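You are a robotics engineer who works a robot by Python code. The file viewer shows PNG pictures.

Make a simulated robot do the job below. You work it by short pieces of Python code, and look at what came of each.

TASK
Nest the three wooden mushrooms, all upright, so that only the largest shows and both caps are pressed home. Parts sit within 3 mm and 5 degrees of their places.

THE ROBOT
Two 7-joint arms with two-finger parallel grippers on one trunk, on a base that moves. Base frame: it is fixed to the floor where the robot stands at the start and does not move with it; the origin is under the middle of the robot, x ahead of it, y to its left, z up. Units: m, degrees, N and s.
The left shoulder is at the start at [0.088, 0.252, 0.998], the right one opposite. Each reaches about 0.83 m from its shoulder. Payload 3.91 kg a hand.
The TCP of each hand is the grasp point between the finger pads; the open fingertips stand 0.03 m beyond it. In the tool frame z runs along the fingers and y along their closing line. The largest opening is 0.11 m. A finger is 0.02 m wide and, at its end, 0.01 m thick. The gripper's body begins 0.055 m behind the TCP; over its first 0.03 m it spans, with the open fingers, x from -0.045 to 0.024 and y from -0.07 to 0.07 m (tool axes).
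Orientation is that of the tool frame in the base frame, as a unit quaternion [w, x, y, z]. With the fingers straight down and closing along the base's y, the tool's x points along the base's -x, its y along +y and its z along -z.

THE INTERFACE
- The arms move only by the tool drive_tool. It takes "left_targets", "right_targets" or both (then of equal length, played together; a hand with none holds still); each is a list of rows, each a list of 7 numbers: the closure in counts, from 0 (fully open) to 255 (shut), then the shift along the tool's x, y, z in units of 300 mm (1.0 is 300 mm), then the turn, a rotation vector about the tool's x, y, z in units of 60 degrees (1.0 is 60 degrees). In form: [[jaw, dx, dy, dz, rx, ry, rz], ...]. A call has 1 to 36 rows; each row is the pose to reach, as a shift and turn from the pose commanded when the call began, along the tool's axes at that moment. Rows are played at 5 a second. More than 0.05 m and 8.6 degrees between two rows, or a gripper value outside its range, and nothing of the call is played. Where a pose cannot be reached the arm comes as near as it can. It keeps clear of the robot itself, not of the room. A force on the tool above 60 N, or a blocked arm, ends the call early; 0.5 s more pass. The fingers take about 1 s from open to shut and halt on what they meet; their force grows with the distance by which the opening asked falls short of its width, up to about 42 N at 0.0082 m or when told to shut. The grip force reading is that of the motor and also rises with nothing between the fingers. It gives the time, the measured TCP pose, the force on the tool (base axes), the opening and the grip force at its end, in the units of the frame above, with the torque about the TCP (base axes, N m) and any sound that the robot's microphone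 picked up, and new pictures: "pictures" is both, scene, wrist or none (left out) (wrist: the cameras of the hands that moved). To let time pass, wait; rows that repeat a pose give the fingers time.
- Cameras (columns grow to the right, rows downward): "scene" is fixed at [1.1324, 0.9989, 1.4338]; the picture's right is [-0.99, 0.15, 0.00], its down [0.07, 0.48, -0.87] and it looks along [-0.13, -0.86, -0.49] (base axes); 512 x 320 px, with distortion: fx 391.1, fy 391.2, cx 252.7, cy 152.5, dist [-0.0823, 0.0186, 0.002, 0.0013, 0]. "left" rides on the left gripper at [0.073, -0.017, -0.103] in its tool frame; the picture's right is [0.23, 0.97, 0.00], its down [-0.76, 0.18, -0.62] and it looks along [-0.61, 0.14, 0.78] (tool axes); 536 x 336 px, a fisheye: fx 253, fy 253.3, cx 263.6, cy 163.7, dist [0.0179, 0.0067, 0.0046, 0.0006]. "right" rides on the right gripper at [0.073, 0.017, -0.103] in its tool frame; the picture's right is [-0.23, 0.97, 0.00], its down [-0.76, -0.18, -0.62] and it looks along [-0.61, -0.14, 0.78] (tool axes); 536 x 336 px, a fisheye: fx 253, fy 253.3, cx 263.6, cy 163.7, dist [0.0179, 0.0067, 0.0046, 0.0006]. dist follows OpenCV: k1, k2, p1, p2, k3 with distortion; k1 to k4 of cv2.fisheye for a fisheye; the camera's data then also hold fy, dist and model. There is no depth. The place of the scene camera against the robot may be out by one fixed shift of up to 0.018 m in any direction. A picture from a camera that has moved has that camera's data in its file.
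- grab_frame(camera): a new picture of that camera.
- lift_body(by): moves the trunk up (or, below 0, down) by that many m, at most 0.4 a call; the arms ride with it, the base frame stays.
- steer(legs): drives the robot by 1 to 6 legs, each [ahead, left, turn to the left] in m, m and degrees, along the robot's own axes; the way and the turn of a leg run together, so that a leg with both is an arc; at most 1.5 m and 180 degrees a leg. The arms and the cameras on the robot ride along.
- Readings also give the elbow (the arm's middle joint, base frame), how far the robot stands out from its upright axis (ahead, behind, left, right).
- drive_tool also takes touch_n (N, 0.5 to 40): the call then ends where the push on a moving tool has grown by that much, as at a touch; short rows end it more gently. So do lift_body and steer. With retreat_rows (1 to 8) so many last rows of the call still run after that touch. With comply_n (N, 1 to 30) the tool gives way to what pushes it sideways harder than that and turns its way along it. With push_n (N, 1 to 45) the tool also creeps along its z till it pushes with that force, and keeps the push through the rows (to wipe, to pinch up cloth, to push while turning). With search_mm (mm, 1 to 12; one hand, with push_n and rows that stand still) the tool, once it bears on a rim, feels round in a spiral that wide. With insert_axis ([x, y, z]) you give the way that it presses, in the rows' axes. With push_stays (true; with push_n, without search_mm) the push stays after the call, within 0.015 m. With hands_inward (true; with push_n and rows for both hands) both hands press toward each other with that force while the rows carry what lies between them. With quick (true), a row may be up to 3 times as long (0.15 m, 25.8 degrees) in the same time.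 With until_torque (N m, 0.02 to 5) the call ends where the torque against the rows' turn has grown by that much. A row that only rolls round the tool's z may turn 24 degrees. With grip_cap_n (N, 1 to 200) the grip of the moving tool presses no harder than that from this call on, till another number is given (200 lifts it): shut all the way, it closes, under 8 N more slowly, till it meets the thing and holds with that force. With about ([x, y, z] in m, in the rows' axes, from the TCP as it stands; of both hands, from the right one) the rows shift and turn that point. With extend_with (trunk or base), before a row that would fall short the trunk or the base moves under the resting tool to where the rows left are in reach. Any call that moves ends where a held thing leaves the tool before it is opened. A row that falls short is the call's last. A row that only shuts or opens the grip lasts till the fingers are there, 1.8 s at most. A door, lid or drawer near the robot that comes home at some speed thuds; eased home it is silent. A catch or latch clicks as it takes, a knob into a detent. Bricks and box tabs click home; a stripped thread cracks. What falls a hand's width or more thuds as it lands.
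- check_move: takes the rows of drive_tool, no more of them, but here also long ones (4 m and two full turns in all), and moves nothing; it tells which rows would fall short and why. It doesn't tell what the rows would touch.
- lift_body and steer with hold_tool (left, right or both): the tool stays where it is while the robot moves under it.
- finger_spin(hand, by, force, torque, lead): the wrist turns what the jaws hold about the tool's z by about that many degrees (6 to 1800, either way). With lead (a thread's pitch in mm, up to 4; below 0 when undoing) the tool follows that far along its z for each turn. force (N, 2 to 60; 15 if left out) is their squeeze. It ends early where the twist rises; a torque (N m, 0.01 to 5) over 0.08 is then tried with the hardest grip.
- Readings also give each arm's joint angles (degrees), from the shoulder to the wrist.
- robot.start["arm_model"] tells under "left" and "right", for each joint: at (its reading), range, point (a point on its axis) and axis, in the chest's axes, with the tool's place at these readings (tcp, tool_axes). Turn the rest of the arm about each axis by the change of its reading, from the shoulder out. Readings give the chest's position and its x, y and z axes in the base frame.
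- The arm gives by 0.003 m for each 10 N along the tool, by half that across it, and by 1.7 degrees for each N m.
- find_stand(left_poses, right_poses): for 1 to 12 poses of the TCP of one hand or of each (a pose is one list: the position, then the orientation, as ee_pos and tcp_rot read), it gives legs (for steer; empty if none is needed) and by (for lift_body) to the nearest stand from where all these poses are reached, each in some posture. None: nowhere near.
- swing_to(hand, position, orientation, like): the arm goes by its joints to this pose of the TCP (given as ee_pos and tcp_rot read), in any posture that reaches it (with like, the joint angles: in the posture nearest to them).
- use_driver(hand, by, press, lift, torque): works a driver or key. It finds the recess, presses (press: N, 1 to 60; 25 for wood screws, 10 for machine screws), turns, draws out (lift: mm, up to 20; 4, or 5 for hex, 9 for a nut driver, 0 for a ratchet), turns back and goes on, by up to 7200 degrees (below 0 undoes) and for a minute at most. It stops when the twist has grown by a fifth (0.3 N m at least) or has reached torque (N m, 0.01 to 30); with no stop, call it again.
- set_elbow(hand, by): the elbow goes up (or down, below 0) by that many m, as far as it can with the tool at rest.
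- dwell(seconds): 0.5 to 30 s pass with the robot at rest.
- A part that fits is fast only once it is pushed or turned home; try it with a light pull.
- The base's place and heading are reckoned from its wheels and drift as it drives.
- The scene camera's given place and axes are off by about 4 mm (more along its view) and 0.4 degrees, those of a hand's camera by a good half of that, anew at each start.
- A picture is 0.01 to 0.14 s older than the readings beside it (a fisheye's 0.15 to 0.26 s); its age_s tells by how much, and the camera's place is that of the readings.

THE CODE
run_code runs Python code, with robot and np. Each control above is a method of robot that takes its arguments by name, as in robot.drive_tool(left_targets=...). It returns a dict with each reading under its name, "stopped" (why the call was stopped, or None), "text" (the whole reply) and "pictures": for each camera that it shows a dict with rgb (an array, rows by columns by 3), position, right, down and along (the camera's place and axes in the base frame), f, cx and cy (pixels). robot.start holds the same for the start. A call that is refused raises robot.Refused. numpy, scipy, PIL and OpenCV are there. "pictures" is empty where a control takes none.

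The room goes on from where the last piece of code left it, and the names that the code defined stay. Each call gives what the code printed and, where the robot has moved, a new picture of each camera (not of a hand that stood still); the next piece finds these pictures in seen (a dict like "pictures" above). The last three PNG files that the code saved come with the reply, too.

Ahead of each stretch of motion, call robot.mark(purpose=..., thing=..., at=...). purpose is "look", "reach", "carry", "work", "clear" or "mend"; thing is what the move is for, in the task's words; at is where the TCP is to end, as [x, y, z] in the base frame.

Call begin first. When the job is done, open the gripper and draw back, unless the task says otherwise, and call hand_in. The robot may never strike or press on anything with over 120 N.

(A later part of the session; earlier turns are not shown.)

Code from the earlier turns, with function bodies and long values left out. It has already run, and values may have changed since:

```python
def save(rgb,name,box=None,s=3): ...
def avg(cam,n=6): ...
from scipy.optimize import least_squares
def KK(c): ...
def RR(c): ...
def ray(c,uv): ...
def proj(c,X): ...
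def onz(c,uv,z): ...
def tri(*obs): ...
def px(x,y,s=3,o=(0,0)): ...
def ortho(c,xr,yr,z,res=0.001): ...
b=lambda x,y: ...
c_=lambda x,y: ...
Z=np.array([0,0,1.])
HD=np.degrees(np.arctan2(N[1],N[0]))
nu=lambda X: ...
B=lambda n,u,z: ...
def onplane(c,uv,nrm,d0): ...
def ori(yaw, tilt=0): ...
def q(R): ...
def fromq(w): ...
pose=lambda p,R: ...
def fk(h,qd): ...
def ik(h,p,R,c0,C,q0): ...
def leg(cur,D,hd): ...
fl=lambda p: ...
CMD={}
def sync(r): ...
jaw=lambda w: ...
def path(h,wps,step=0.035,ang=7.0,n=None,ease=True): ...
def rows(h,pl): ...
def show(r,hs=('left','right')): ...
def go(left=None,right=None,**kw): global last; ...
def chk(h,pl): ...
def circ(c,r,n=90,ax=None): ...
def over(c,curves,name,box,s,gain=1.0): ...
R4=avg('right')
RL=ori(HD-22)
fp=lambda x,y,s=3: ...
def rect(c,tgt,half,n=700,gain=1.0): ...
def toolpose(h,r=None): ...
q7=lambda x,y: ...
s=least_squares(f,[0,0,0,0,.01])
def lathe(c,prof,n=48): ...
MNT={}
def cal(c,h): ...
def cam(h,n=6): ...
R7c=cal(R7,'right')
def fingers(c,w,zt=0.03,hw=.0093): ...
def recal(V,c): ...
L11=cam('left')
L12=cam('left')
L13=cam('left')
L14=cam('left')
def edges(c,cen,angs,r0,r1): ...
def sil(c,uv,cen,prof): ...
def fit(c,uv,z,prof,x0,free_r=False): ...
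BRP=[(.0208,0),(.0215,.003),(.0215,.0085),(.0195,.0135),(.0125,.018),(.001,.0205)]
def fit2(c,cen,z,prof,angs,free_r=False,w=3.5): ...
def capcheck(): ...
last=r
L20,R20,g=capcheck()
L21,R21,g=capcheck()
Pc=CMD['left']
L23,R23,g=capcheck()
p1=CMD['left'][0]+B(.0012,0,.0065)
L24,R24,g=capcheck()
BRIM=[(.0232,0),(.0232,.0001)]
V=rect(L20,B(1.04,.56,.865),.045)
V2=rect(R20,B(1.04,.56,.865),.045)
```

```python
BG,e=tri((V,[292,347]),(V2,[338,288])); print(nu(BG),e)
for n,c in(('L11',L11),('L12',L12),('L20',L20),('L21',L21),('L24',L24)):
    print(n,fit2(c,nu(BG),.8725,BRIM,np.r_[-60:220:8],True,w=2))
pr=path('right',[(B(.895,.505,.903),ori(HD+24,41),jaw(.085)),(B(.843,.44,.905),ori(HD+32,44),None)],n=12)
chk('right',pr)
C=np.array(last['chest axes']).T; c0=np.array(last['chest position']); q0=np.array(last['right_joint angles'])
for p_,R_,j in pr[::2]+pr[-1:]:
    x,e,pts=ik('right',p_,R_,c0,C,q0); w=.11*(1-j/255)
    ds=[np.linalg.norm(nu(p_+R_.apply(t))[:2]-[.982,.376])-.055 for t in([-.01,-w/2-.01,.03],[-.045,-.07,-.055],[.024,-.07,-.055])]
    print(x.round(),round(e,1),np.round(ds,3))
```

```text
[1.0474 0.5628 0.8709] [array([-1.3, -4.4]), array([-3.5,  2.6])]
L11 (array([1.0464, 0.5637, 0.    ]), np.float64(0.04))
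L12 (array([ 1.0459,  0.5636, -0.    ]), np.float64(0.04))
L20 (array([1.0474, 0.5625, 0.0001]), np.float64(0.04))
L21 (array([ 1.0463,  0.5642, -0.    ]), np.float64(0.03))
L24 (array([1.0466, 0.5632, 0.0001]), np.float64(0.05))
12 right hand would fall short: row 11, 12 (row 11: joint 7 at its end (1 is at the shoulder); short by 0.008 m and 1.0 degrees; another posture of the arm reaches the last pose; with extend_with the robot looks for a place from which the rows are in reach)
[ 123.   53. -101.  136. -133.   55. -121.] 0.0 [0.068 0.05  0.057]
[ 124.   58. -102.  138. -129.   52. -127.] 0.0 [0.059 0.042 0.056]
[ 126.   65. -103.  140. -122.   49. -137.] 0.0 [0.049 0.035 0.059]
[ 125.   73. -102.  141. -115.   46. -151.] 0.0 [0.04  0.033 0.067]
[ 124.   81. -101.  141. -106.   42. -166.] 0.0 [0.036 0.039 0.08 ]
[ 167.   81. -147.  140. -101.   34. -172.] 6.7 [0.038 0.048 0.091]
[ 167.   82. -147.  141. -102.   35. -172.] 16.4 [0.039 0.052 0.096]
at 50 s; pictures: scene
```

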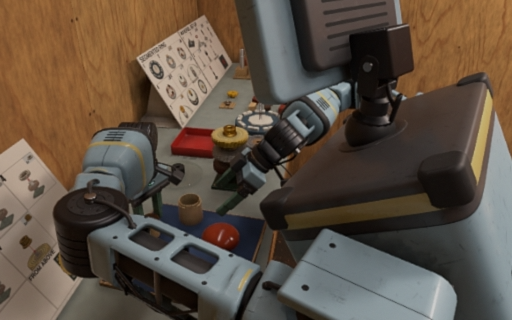

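```python
pr=path('right',[(B(.89,.52,.908),ori(HD+18,42),jaw(.1)),(B(.84,.462,.915),ori(HD+20,41),None)],n=12)
chk('right',pr)
for p_,R_,j in pr[::2]+pr[-1:]:
    x,e,pts=ik('right',p_,R_,c0,C,q0); w=.11*(1-j/255)
    ds=[np.linalg.norm(nu(p_+R_.apply(t))[:2]-[.982,.376])-.055 for t in([-.01,-w/2-.01,.03],[-.045,-.07,-.055],[.024,-.07,-.055])]
    print(x.round(),round(e,1),np.round(ds,3))
c=dict(MNT['right']); c['position']=p_+R_.apply(c['position'])
for k in('right','down','along'): c[k]=R_.apply(c[k])
c['rgb']=R24['rgb']; over(c,lathe(B(1.0465,.563,.812),[(.03,0),(.026,.06),(.044,.06),(.044,.08),(.02,.1)])+lathe(B(.948,.637,.812),[(.044,0),(.044,.015),(.02,.035)]),'a.png',(0,0,536,336),2)
```

```text
12 right hand would fall short: row 6, 7, 8, 9, 10, 11, 12 (row 6: joint 4 at its end (1 is at the shoulder); short by 0.008 m and 0.0 degrees; the last pose is in reach with the trunk moved by 0.05 m; with extend_with the robot looks for a place from which the rows are in reach)
[ 123.   52. -100.  137. -133.   56. -120.] 0.0 [0.069 0.053 0.061]
[ 124.   56. -101.  140. -132.   56. -121.] 0.0 [0.062 0.051 0.067]
[ 125.   62. -101.  143. -129.   55. -125.] 0.0 [0.054 0.05  0.077]
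[  99.   68.  -73.  144. -122.   61. -141.] 9.1 [0.049 0.053 0.089]
[  82.   72.  -53.  144. -115.   61. -151.] 14.1 [0.047 0.058 0.1  ]
[  83.   79.  -54.  144. -111.   56. -155.] 13.7 [0.047 0.064 0.11 ]
[  87.   82.  -59.  144. -109.   54. -157.] 12.5 [0.048 0.067 0.114]
at 50 s; pictures: scene, a.png
```

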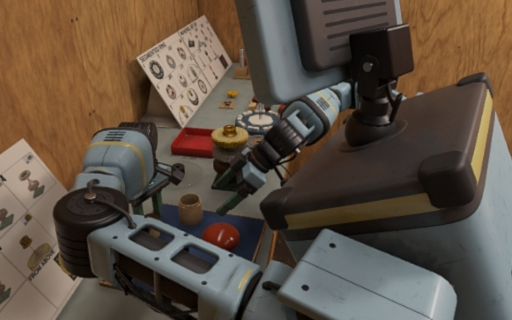

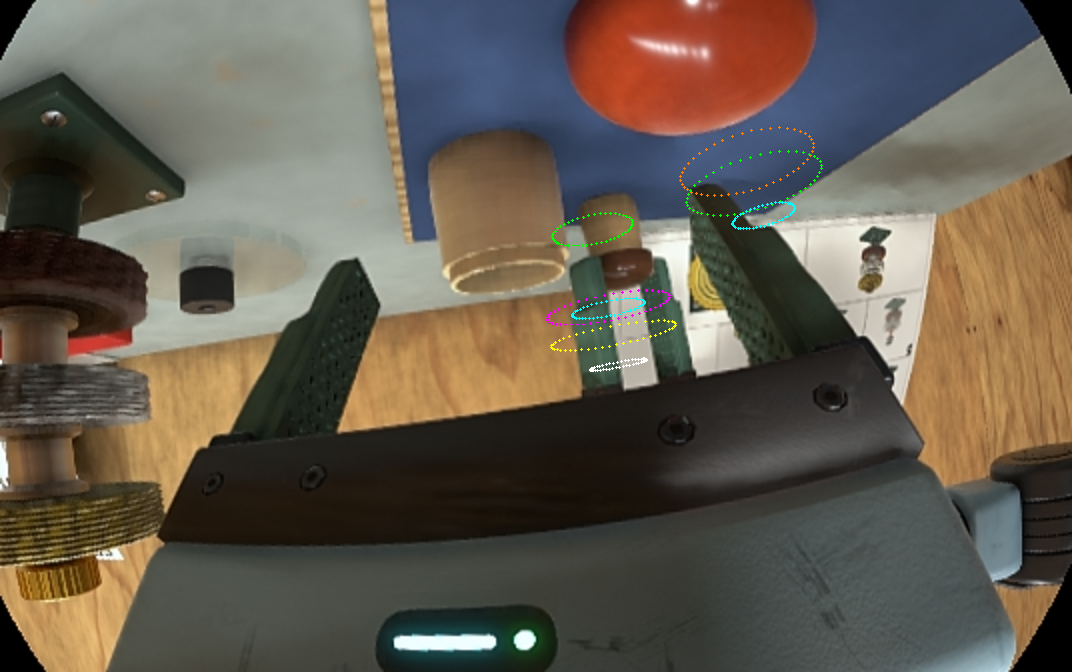

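```python
def prs(n): return path('right',[(B(.895,.505,.90),ori(HD+21,41),jaw(.088)),(B(.848,.44,.90),ori(HD+24,41),None)],n=n)
pr=prs(12); chk('right',pr)
for p_,R_,j in pr[::2]+pr[-1:]:
    x,e,pts=ik('right',p_,R_,c0,C,q0); w=.11*(1-j/255)
    ds=[np.linalg.norm(nu(p_+R_.apply(t))[:2]-[.982,.376])-.055 for t in([-.01,-w/2-.01,.03],[-.045,-.07,-.055],[.024,-.07,-.055])]
    print(x.round(),round(e,1),np.round(ds,3))
print('stack top',nu(tri((R7c,fp(1515,122)),(cal(R4,'right'),np.array([3.,97])))[0]), nu(onz(R7c,fp(1540,735),.812)))
```

```text
12 every row is in reach
[ 123.   53. -101.  136. -133.   55. -121.] 0.0 [0.068 0.05  0.058]
[ 124.   57. -102.  139. -130.   53. -125.] 0.0 [0.058 0.043 0.059]
[ 125.   64. -102.  141. -126.   51. -132.] 0.0 [0.047 0.036 0.063]
[ 125.   71. -103.  142. -120.   48. -142.] 0.0 [0.037 0.035 0.072]
[ 125.   78. -102.  142. -114.   46. -153.] 0.0 [0.033 0.041 0.085]
[ 124.   83. -101.  142. -109.   45. -161.] 0.0 [0.034 0.048 0.097]
[ 123.   85. -100.  141. -106.   45. -165.] 0.0 [0.036 0.052 0.102]
stack top [0.991  0.3668 0.9763] [0.9859 0.3645 0.812 ]
at 50 s; pictures: scene
```

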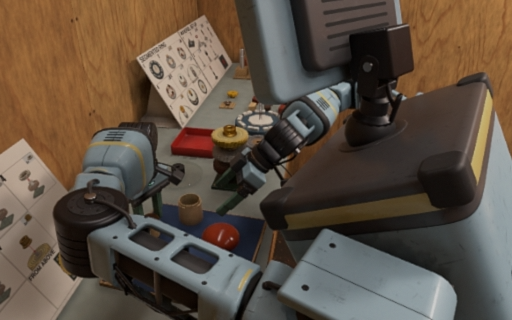

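```python
robot.mark(purpose='carry',thing='middle mushroom',at=fl(B(1.046,.564,.905)))
pr=prs(10); pl=path('left',[(CMD['left'][0]+.018*Z,None,None)],n=10)
r=go(left=pl,right=pr)
L25=cam('left');R25=cam('right')
save(rect(R25,B(1.1,.62,.85),.07)['rgb'],'a.png',s=1.2); save(np.hstack([L24['rgb'][50:170,200:330],L25['rgb'][50:170,200:330]]),'b.png',s=5)
```

```text
t 52.8 stopped: None
left nuz [1.1177 0.6379 0.8997] z [ 0.0001  0.002  -1.    ] y [0.3733 0.9277 0.0019] F [ 0.   0.2 -0.3] T [0.01, -0.01, 0.0] w 0.0431 g 18.8 
   q [124.7, 9.6, -94.3, 68.9, 94.6, -87.9, 58.9] elbow [1.037  0.936  1.0988]
right nuz [0.8502 0.4409 0.9018] z [ 0.6004  0.2659 -0.7542] y [-0.4041  0.9147  0.0008] F [ 0.4  0.  -0.2] T [0.0, 0.0, 0.01] w 0.087 g 0.0 
   q [127.7, 84.8, -105.1, 141.2, -106.7, 44.1, -164.2] elbow [0.4669 0.2416 1.0799]
["left joints allow a turn about the tool's z of: [230.0, -110.0]", "right joints allow a turn about the tool's z of: [330.0, 0.0]"]
at 53 s; pictures: scene, right, left, a.png, b.png
```

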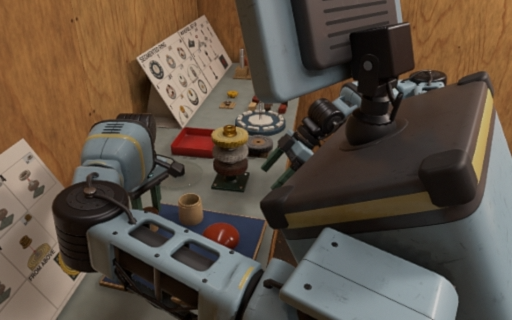

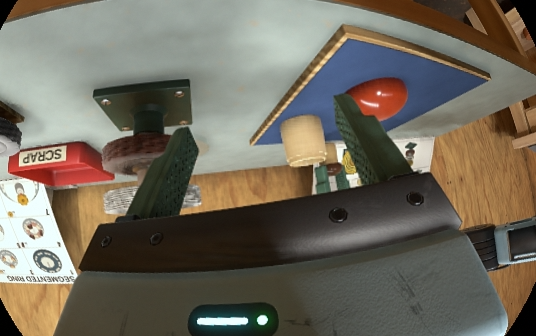

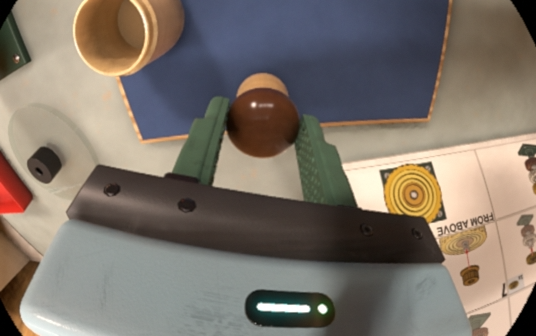

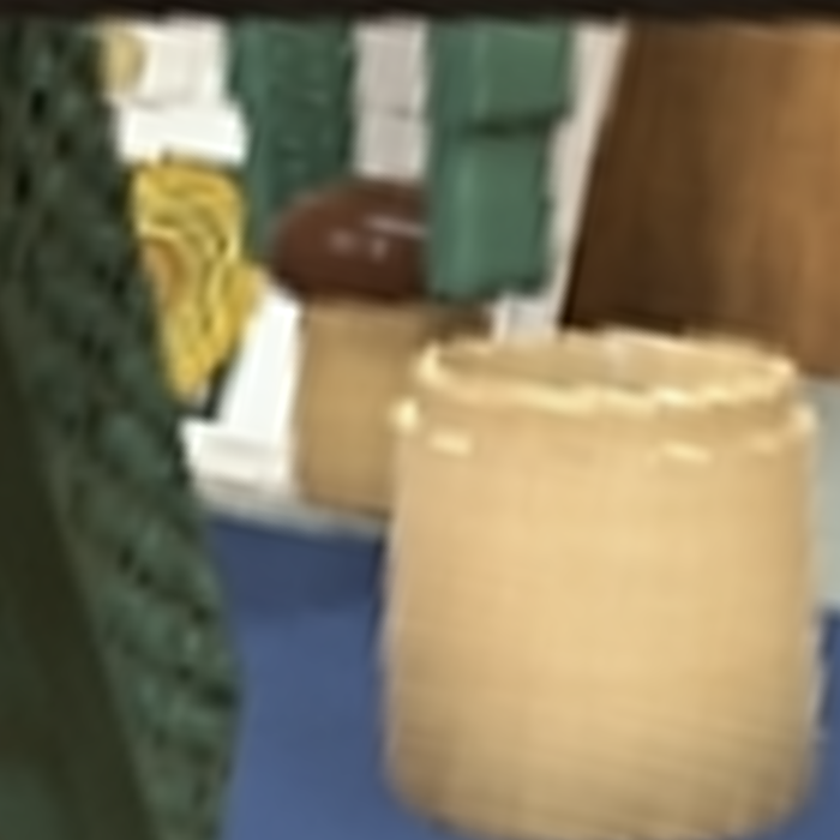

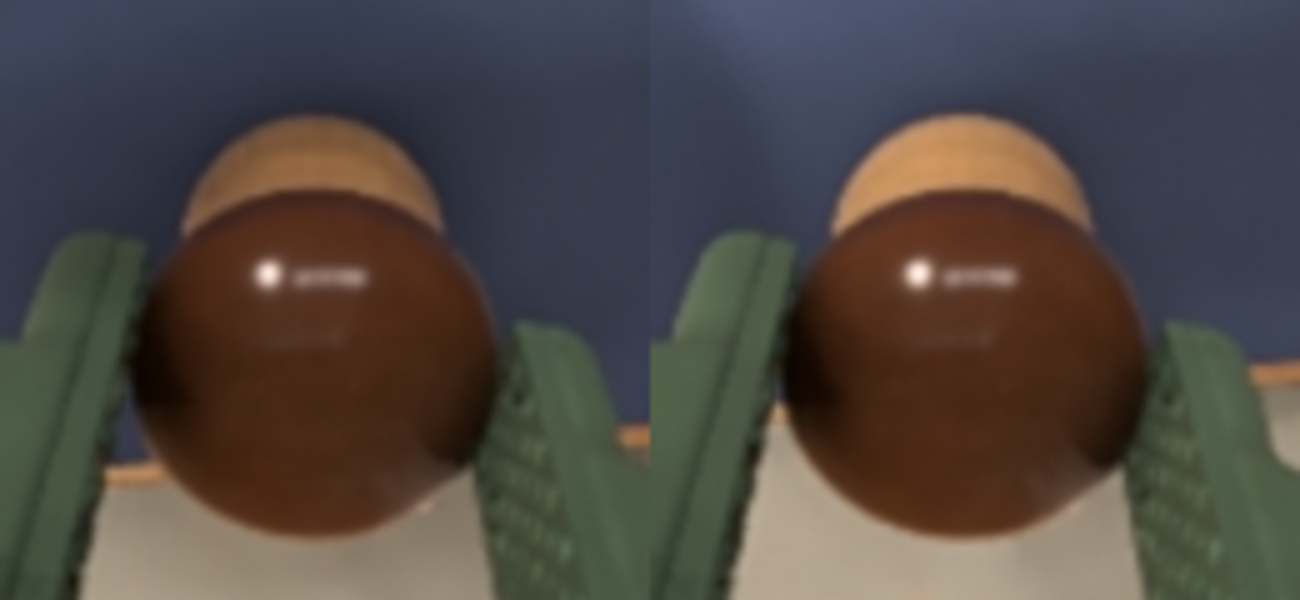

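```python
off=CMD['left'][0]-L25['tp']; print(nu(off))
HB=B(1.0458,.5642,.951)+off
pl=path('left',[(B(1.108,.63,.942),None,None),(B(1.078,.598,.96),None,None),(HB,None,None)],step=0.016)
pl=pl[:-1]+[(.25*pl[-2][0]+.75*pl[-1][0],RL,255),pl[-1],pl[-1]]
r=go(left=pl)
L26=cam('left');R26=cam('right'); c=L26; print(nu(c['tp']))
print(fit2(c,nu(BG),.8725,BRIM,np.r_[185:355:6],True,w=2.5))
over(c,[circ(B(1.0466,.5634,.8725),.0232)],'a.png',(200,30,330,160),7)
save(rect(R26,B(1.0466,.5634,.885),.05)['rgb'],'b.png',s=1.2)
```

```text
[-0.0005 -0.      0.0002]
t 55.8 stopped: None
left nuz [1.0444 0.5637 0.9498] z [ 0.0001  0.002  -1.    ] y [0.3733 0.9277 0.0019] F [-0.3 -0.2  0.5] T [-0.01, 0.01, -0.04] w 0.0431 g 19.3 
   q [129.8, -3.2, -92.4, 63.6, 99.0, -91.4, 66.5] elbow [1.0052 0.8708 1.1271]
["left joints allow a turn about the tool's z of: [230.0, -110.0]"]
[1.0454 0.5647 0.95  ]
(array([1.0443, 0.5623, 0.    ]), np.float64(0.11))
at 56 s; pictures: scene, left, a.png, b.png
```

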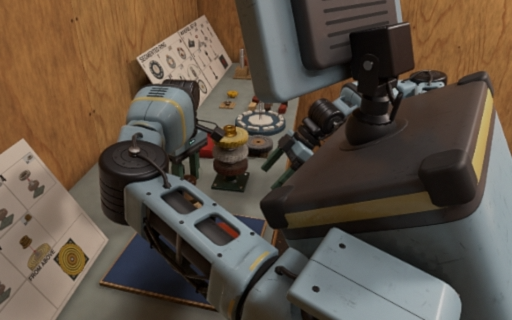

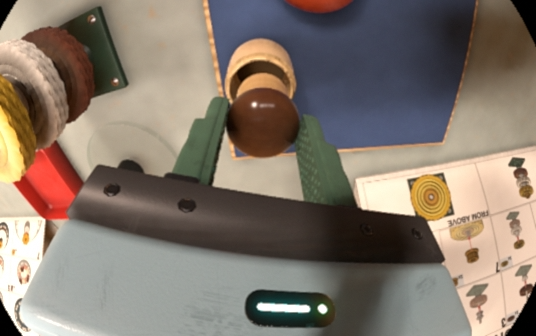

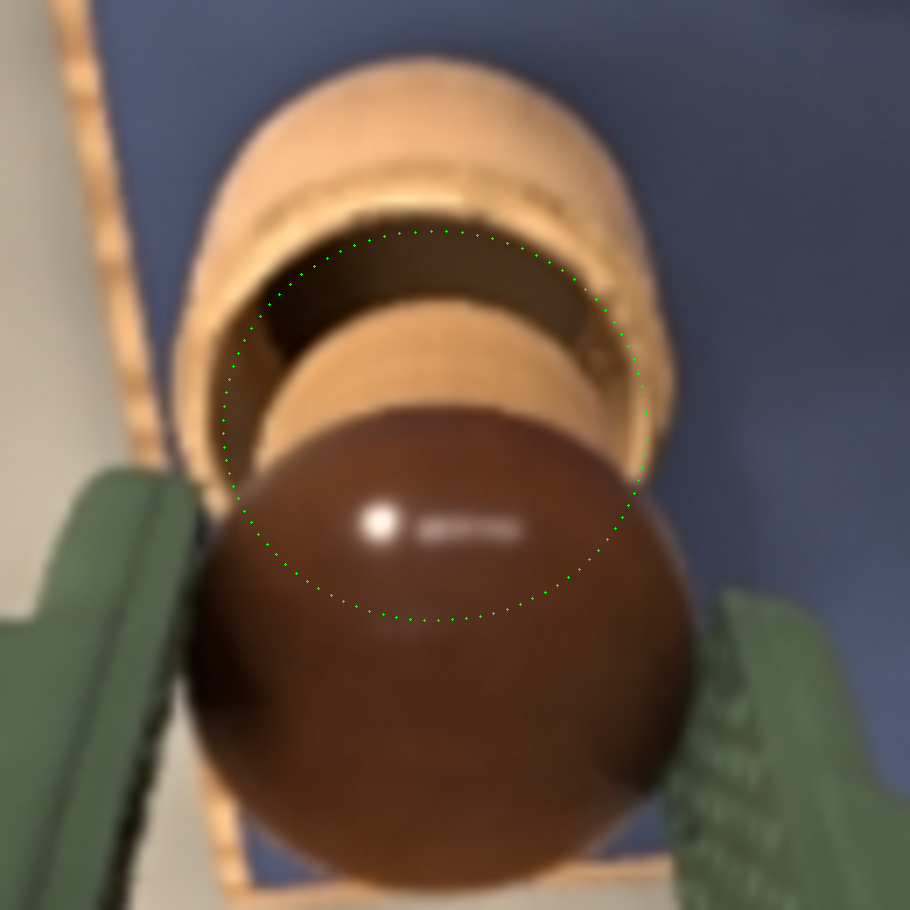

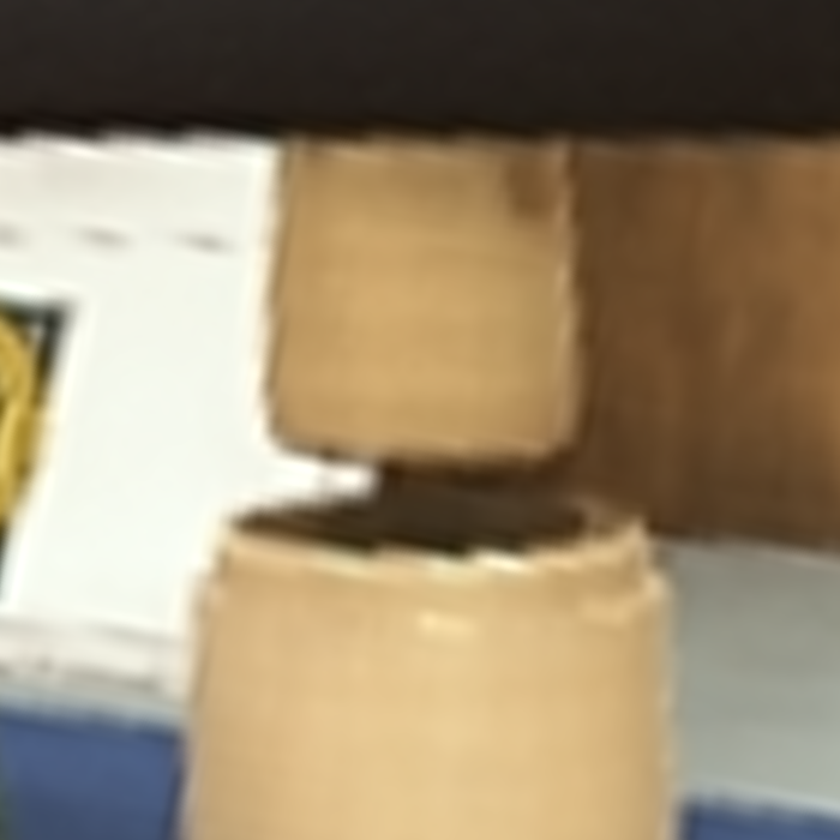

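```python
p0=CMD['left'][0]
pl=path('left',[(p0+B(-.001,-.0014,-.01),None,None),(p0+B(-.0012,-.0017,-.043),None,None)],step=0.007); pl=pl+[pl[-1]]
r=go(left=pl,touch_n=3)
L27=cam('left');R27=cam('right'); c=L27; print(nu(c['tp']))
print('bore',fit2(c,[1.045,.5623],.8715,BRIM,np.r_[215:330:6],False,w=1.5))
cb=px(441,545,7,(200,45)); e=edges(c,cb,np.r_[40:150:5],31,40)
BIG=[(.0255,0),(.0285,.004),(.0297,.014),(.0292,.032),(.0277,.0535)]
for n,cc in(('L26',L26),('L27',L27)): print(n,'body',fit2(cc,[1.045,.5623],.811,BIG,np.r_[185:360:6]))
over(c,[circ(B(1.0449,.5622,.8715),.0232),circ(c['tp']+B(.0008,-.00085,-.0332),.0213)],'a.png',(200,45,330,175),7)
save(rect(R27,B(1.0466,.5634,.875),.05)['rgb'],'b.png',s=1.2)
```

```text
t 58.2 stopped: None
left nuz [1.0431 0.5632 0.9092] z [ 0.0001  0.002  -1.    ] y [0.3733 0.9277 0.0019] F [ 0.2  0.2 -0.4] T [0.01, 0.02, -0.02] w 0.0431 g 20.0 
   q [125.7, -3.0, -94.0, 64.8, 95.9, -88.3, 67.4] elbow [1.0091 0.869  1.1035]
["left joints allow a turn about the tool's z of: [240.0, -100.0]"]
[1.0433 0.5632 0.9076]
bore (array([1.0441, 0.5616, 0.    ]), np.float64(0.14))
L26 body (array([1.0439, 0.5621, 0.    ]), np.float64(0.08))
L27 body (array([1.0437, 0.5615, 0.    ]), np.float64(0.12))
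at 58 s; pictures: scene, left, a.png, b.png
```

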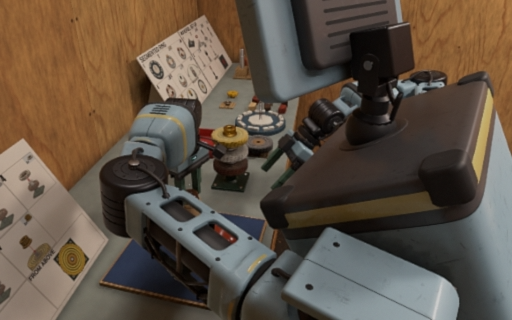

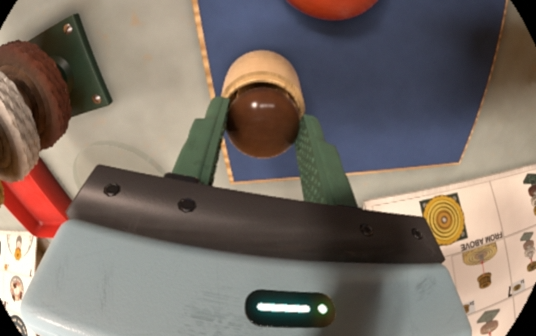

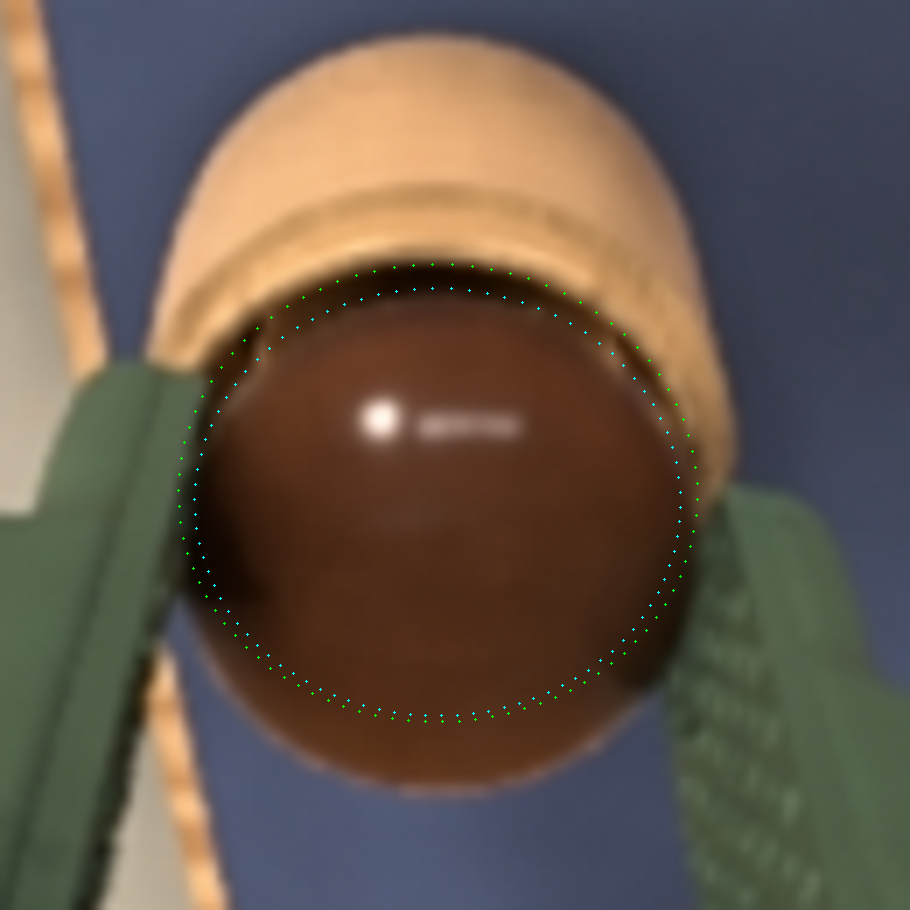

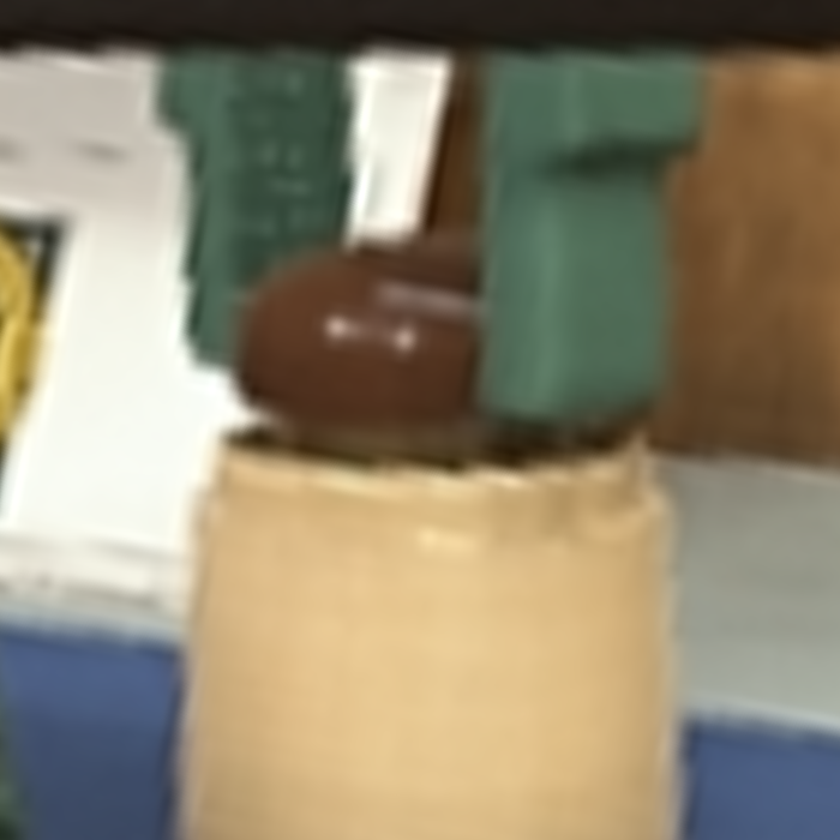

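```python
p0=CMD['left'][0]
pl=[(p0+B(.0003,-.001,-.0015),RL,255),(p0+B(.0003,-.001,-.004),RL,255),(p0+B(.0003,-.001,-.0058),RL,255),(p0+B(.0003,-.001,-.006),RL,255)]
r=go(left=pl,touch_n=3)
L28=cam('left');R28=cam('right'); c=L28; print(nu(c['tp']))
print('body',fit2(c,[1.045,.5623],.811,BIG,np.r_[185:360:6]))
save(c['rgb'],'a.png',(200,45,330,175),6)
save(rect(R28,B(1.0466,.5634,.875),.05)['rgb'],'b.png',s=1.2)
```

```text
t 59.1 stopped: None
left nuz [1.0435 0.5605 0.9031] z [ 0.0001  0.002  -1.    ] y [0.3733 0.9277 0.0019] F [0.  0.3 0. ] T [-0.01, -0.01, 0.0] w 0.0431 g 19.4 
   q [125.2, -3.4, -94.2, 64.2, 95.5, -87.9, 67.2] elbow [1.0096 0.8695 1.1018]
["left joints allow a turn about the tool's z of: [230.0, -100.0]"]
[1.045  0.5614 0.9039]
body (array([1.0449, 0.5614, 0.    ]), np.float64(0.09))
at 59 s; pictures: scene, left, a.png, b.png
```

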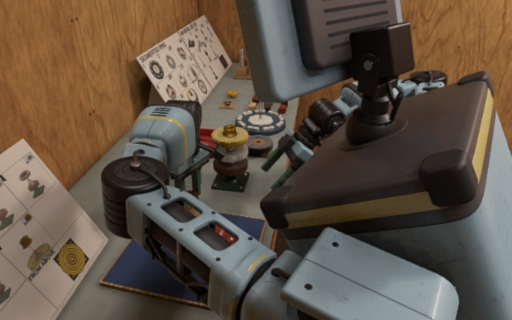

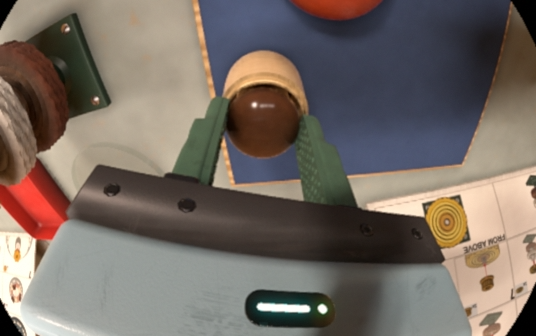

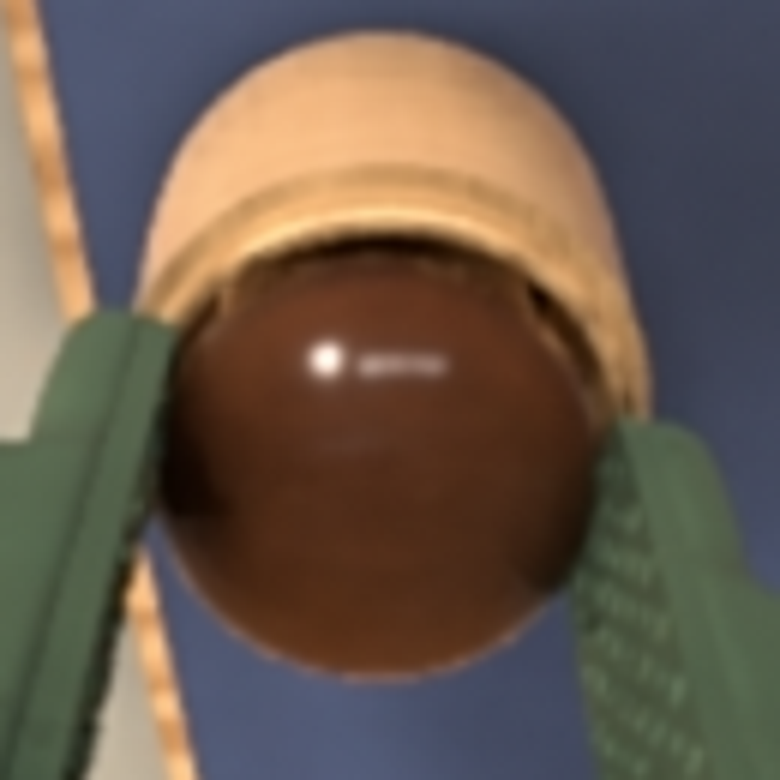

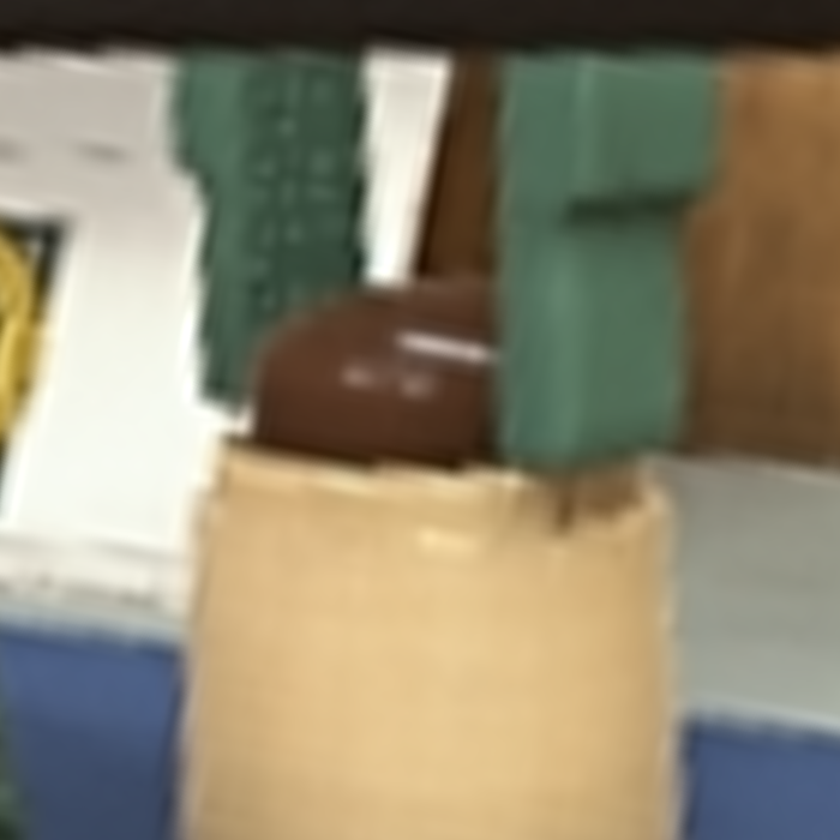

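```python
p0=CMD['left'][0]; BC=p0.copy()
r=go(left=[(p0,RL,jaw(.05))])
L29=cam('left');R29=cam('right'); c=L29; print(nu(c['tp']))
a=fit2(c,[1.045,.5618],.8715,BRIM,np.r_[50:140:6,205:335:6],False,w=1.5); print('bore',a,'body',fit2(c,[1.045,.5623],.811,BIG,np.r_[185:360:6]))
over(c,[circ(B(*a[0][:2],.8715),.0232)]+lathe(B(*a[0][:2],.8505),BRP[2:5]),'a.png',(200,45,330,175),7,1.3)
save(rect(R29,B(1.0466,.5634,.875),.05)['rgb'],'b.png',s=1)
RED=[(.0415,0),(.0435,.004),(.0435,.011),(.039,.02),(.026,.031),(.001,.0375)]
V=rect(R7c,B(.948,.637,.828),.06); over(V,lathe(B(.948,.637,.812),RED),'c.png',(0,0,700,700),1.2)
```

```text
t 59.7 stopped: None
left nuz [1.0435 0.5605 0.9032] z [ 0.0001  0.002  -1.    ] y [0.3733 0.9277 0.0019] F [1.1 0.2 0.1] T [-0.01, 0.0, -0.01] w 0.05 g 0.1 
   q [125.2, -3.4, -94.1, 64.2, 95.5, -87.9, 67.2] elbow [1.0096 0.8695 1.1018]
["left joints allow a turn about the tool's z of: [230.0, -100.0]"]
[1.045  0.5614 0.9039]
bore (array([1.0463, 0.5615, 0.    ]), np.float64(0.28)) body (array([1.0451, 0.5616, 0.    ]), np.float64(0.09))
at 60 s; pictures: scene, left, a.png, b.png, c.png
```

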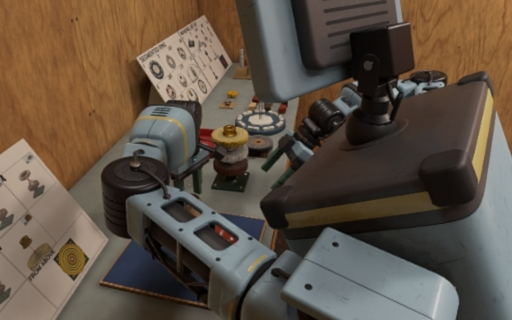

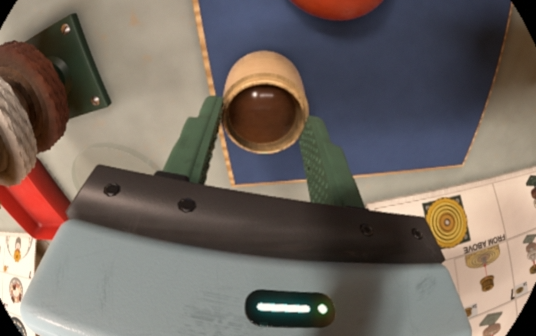

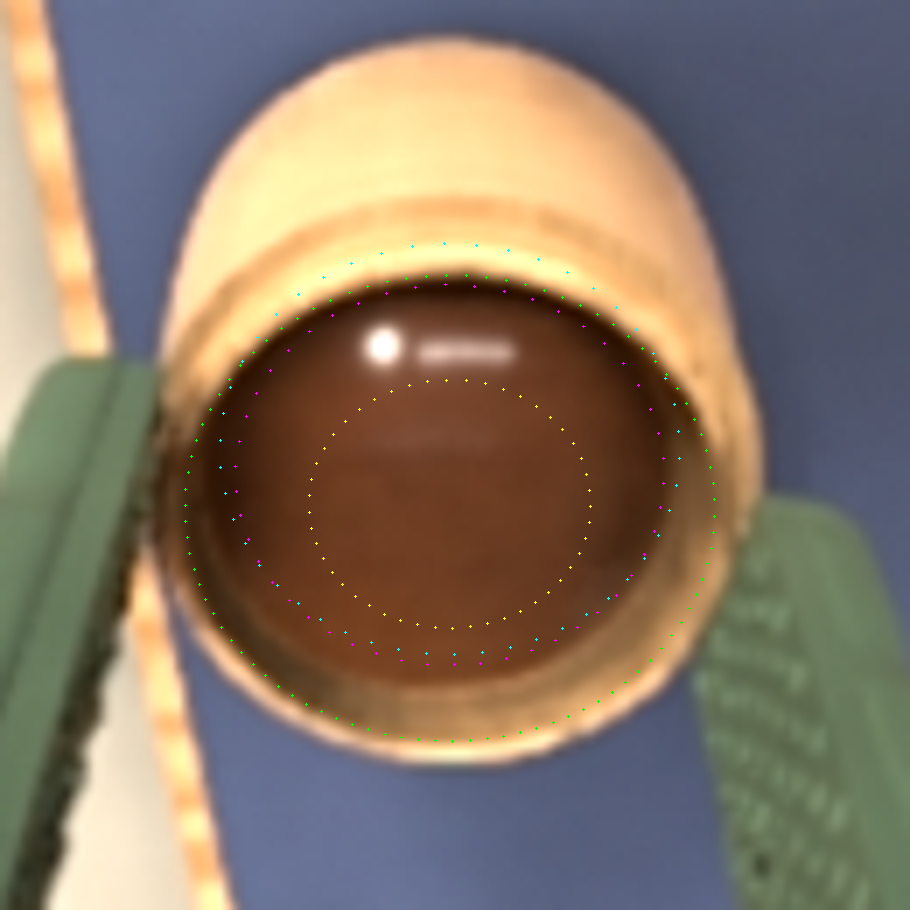

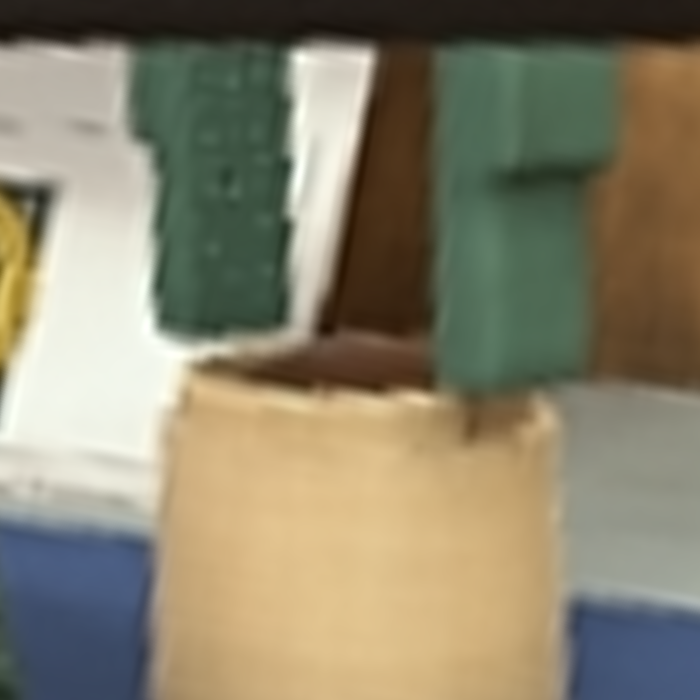

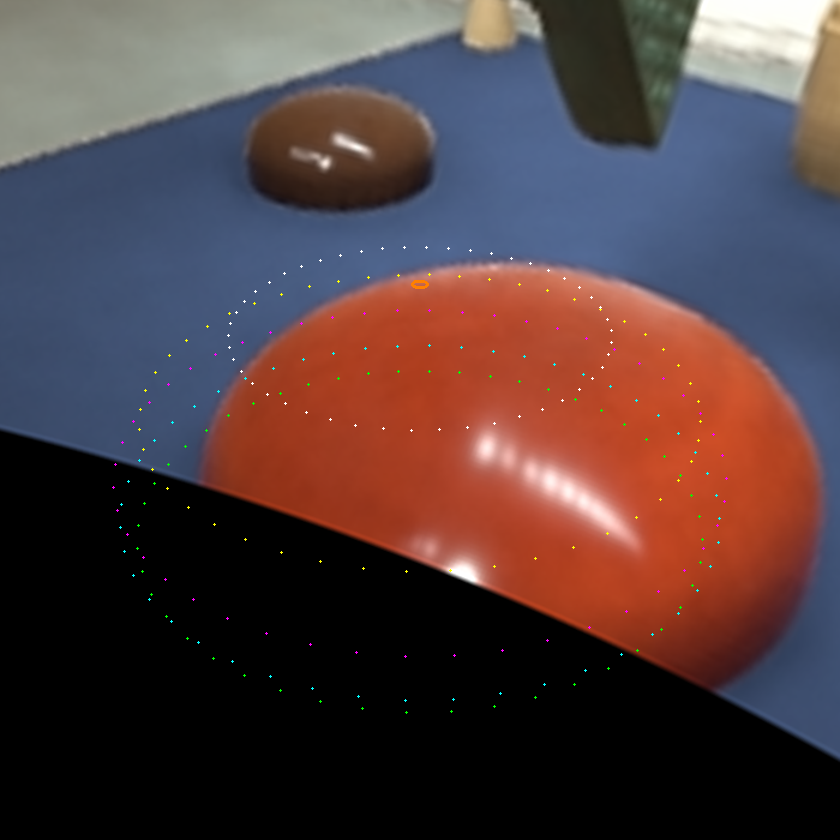

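```python
V=rect(L20,B(1.04,.56,.865),.045); d=ray(V,[305,405]); cen=B(1.0474,.5620,0)
ts=np.linspace(.1,.3,2000); P=V['position']+ts[:,None]*d; rr=np.linalg.norm(P[:,:2]-cen[:2],axis=1); i=np.where(rr<.0232)[0][-1]; print('floor z',P[i,2])
V=rect(R7c,B(.948,.637,.828),.06)
uvR=np.array([(203,470),(225,395),(280,335),(380,283),(500,263),(620,283),(730,340),(800,420),(822,510),(800,600),(740,675)])/1.2
x=np.array([.955,.624]); 
E={}
for n,c,an in(('L13',L13,np.r_[-10:200:8]),('L14',L14,np.r_[-25:215:8]),('L29',L29,None)):
    if an is None:
        E[n]=(c,edges(c,np.array([337,-30.]),np.r_[45:135:6],40,60))
    else:
        cb={'L13':[98,28.],'L14':[67,45.]}[n]; E[n]=(c,edges(c,np.array(cb),an,45,60 if n=='L13' else 68))
def prof(x): R_,h0,h=x[2:5]; t=np.radians([15,30,45,60,75,89]); return [(R_-.0015,0),(R_,.004),(R_,h0)]+[(R_*np.cos(a),h0+(h-h0)*np.sin(a)) for a in t]
def f(x): return 1000*np.concatenate([sil(V,uvR,B(x[0],x[1],.8115),prof(x))]+[sil(c,e,B(x[0],x[1],.8115),prof(x)) for c,e in E.values()]+[[(x[3]-.013)*.3]])
s=least_squares(f,[.955,.624,.0435,.013,.037],loss='soft_l1',f_scale=.5); print(s.x,np.median(abs(s.fun))); XR=s.x; RED=prof(s.x)
over(V,lathe(B(*XR[:2],.8115),RED),'a.png',(0,0,700,700),1)
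over(L14,lathe(B(*XR[:2],.8115),RED),'b.png',(0,0,150,125),6)
V=rect(R29,B(*XR[:2],.828),.06); over(V,lathe(B(*XR[:2],.8115),RED[:3]),'c.png',(0,0,700,700),1)
```

```text
floor z 0.8207412454148563
Traceback (most recent call last):
  File "code48", line 14, in <module>
    s=least_squares(f,[.955,.624,.0435,.013,.037],loss='soft_l1',f_scale=.5); print(s.x,np.median(abs(s.fun))); XR=s.x; RED=prof(s.x)
  File "code48", line 13, in f
    def f(x): return 1000*np.concatenate([sil(V,uvR,B(x[0],x[1],.8115),prof(x))]+[sil(c,e,B(x[0],x[1],.8115),prof(x)) for c,e in E.values()]+[[(x[3]-.013)*.3]])
                                          ~~~^^^^^^^^^^^^^^^^^^^^^^^^^^^^^^^^^^
  File "code31", line 10, in sil
    pr=np.array(prof); zs=np.linspace(pr[0,1],pr[-1,1],60); rs=PchipInterpolator(pr[:,1],pr[:,0])(zs); d=ray(c,uv)
                                                               ~~~~~~~~~~~~~~~~~^^^^^^^^^^^^^^^^^
ValueError: `x` must be strictly increasing sequence.
at 60 s; pictures: none, as the robot has not moved
```

```python
s=least_squares(f,[.955,.624,.0435,.013,.037],bounds=([.9,.58,.04,.006,.025],[1,.68,.048,.02,.05]),x_scale=.001,loss='soft_l1',f_scale=.5); print(s.x,np.median(abs(s.fun))); XR=s.x; RED=prof(s.x)
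over(V,lathe(B(*XR[:2],.8115),RED),'a.png',(0,0,700,700),1)
over(L14,lathe(B(*XR[:2],.8115),RED),'b.png',(0,0,150,125),6)
V=rect(R29,B(*XR[:2],.828),.06); over(V,lathe(B(*XR[:2],.8115),RED[:3]),'c.png',(0,0,700,700),1)
PRED=B(XR[0]-.001,XR[1]+.001,.885)
pl=path('left',[(BC+B(-.002,.002,.016),None,jaw(.06)),(B(.995,.597,.922),None,jaw(.098)),(PRED,None,0)],step=0.018); chk('left',pl+[(PRED-.042*Z,RL,0)])
```

```text
[0.954  0.6279 0.0433 0.006  0.0346] 1.011980065752982
10 every row is in reach
at 60 s; pictures: scene, a.png, b.png, c.png
```

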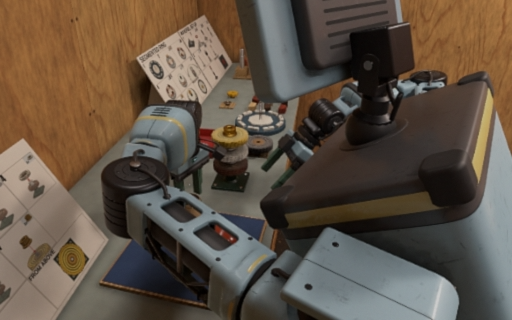

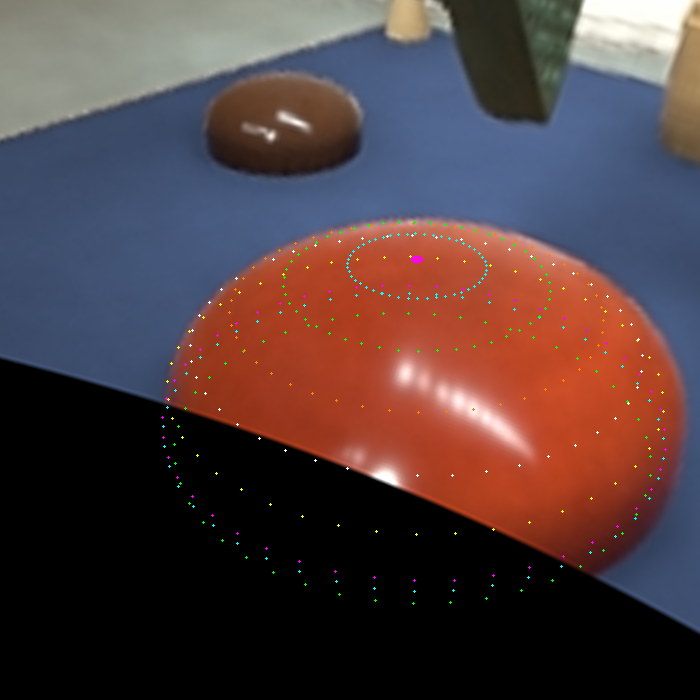

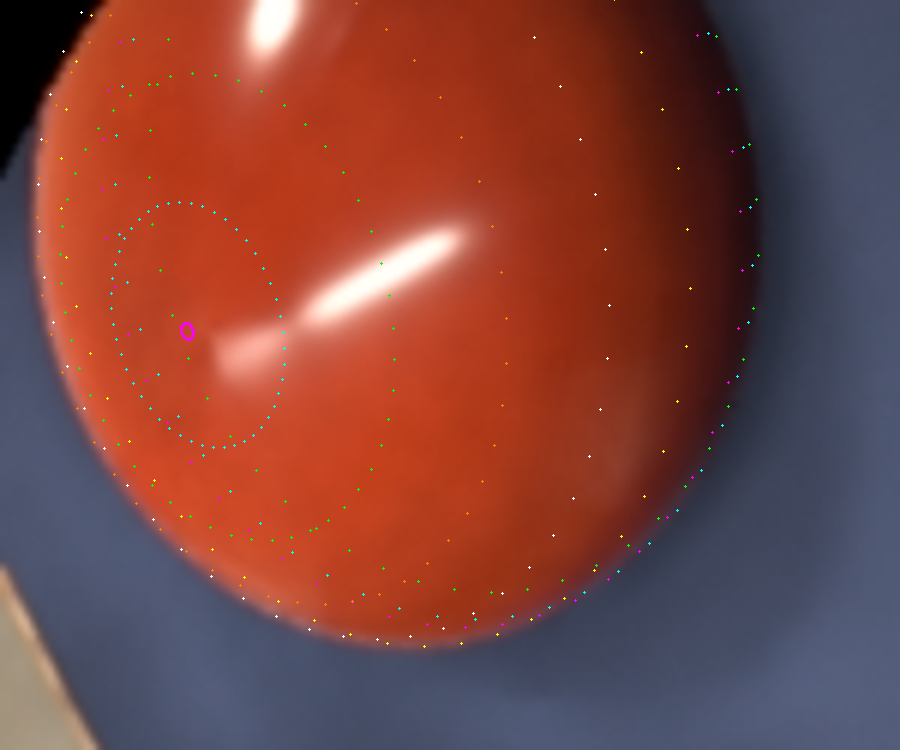

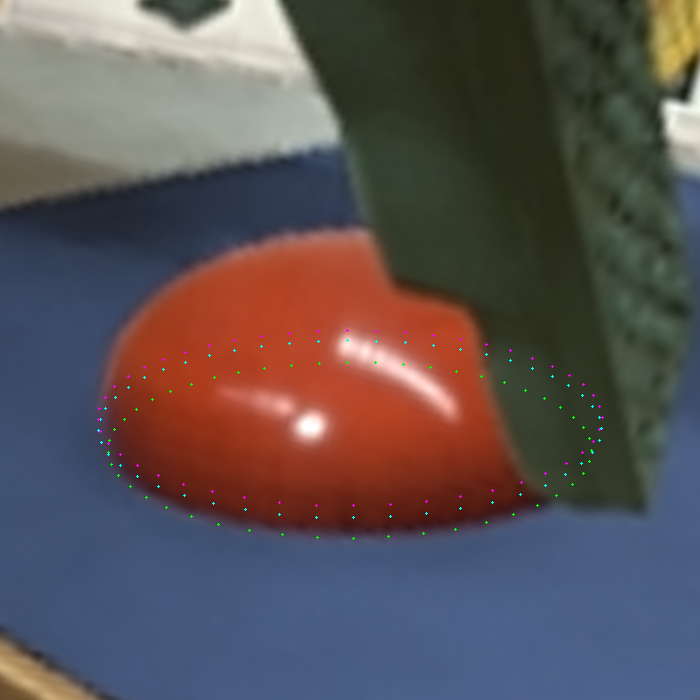

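```python
robot.mark(purpose='reach',thing='cap of the largest mushroom',at=fl(PRED-.041*Z))
def soft(pl): return pl[:-1]+[(.25*pl[-2][0]+.75*pl[-1][0],pl[-1][1],pl[-1][2]),pl[-1],pl[-1]]
r=go(left=soft(pl))
L30=cam('left');R30=cam('right'); c=L30; print(nu(c['tp']))
a=fit2(c,XR[:2],.8115,RED,np.r_[0:360:8],True); print(a)
over(c,lathe(B(*a[0][:2],.8115),RED[:4])+fingers(c,.11),'a.png',(120,10,410,200),4.5)
```

```text
t 62.1 stopped: None
left nuz [0.9536 0.6299 0.8853] z [-0.0022 -0.0059 -1.    ] y [ 0.3733  0.9277 -0.0063] F [-0.5  0.7  0.3] T [0.0, -0.01, 0.01] w 0.1081 g 0.0 
   q [125.7, 7.6, -95.5, 97.3, 94.0, -84.3, 89.1] elbow [1.0356 0.9273 1.1012]
["left joints allow a turn about the tool's z of: [260.0, -80.0]"]
[0.9527 0.6292 0.886 ]
(array([0.9523, 0.6254, 0.0005]), np.float64(0.06))
at 62 s; pictures: scene, left, a.png
```

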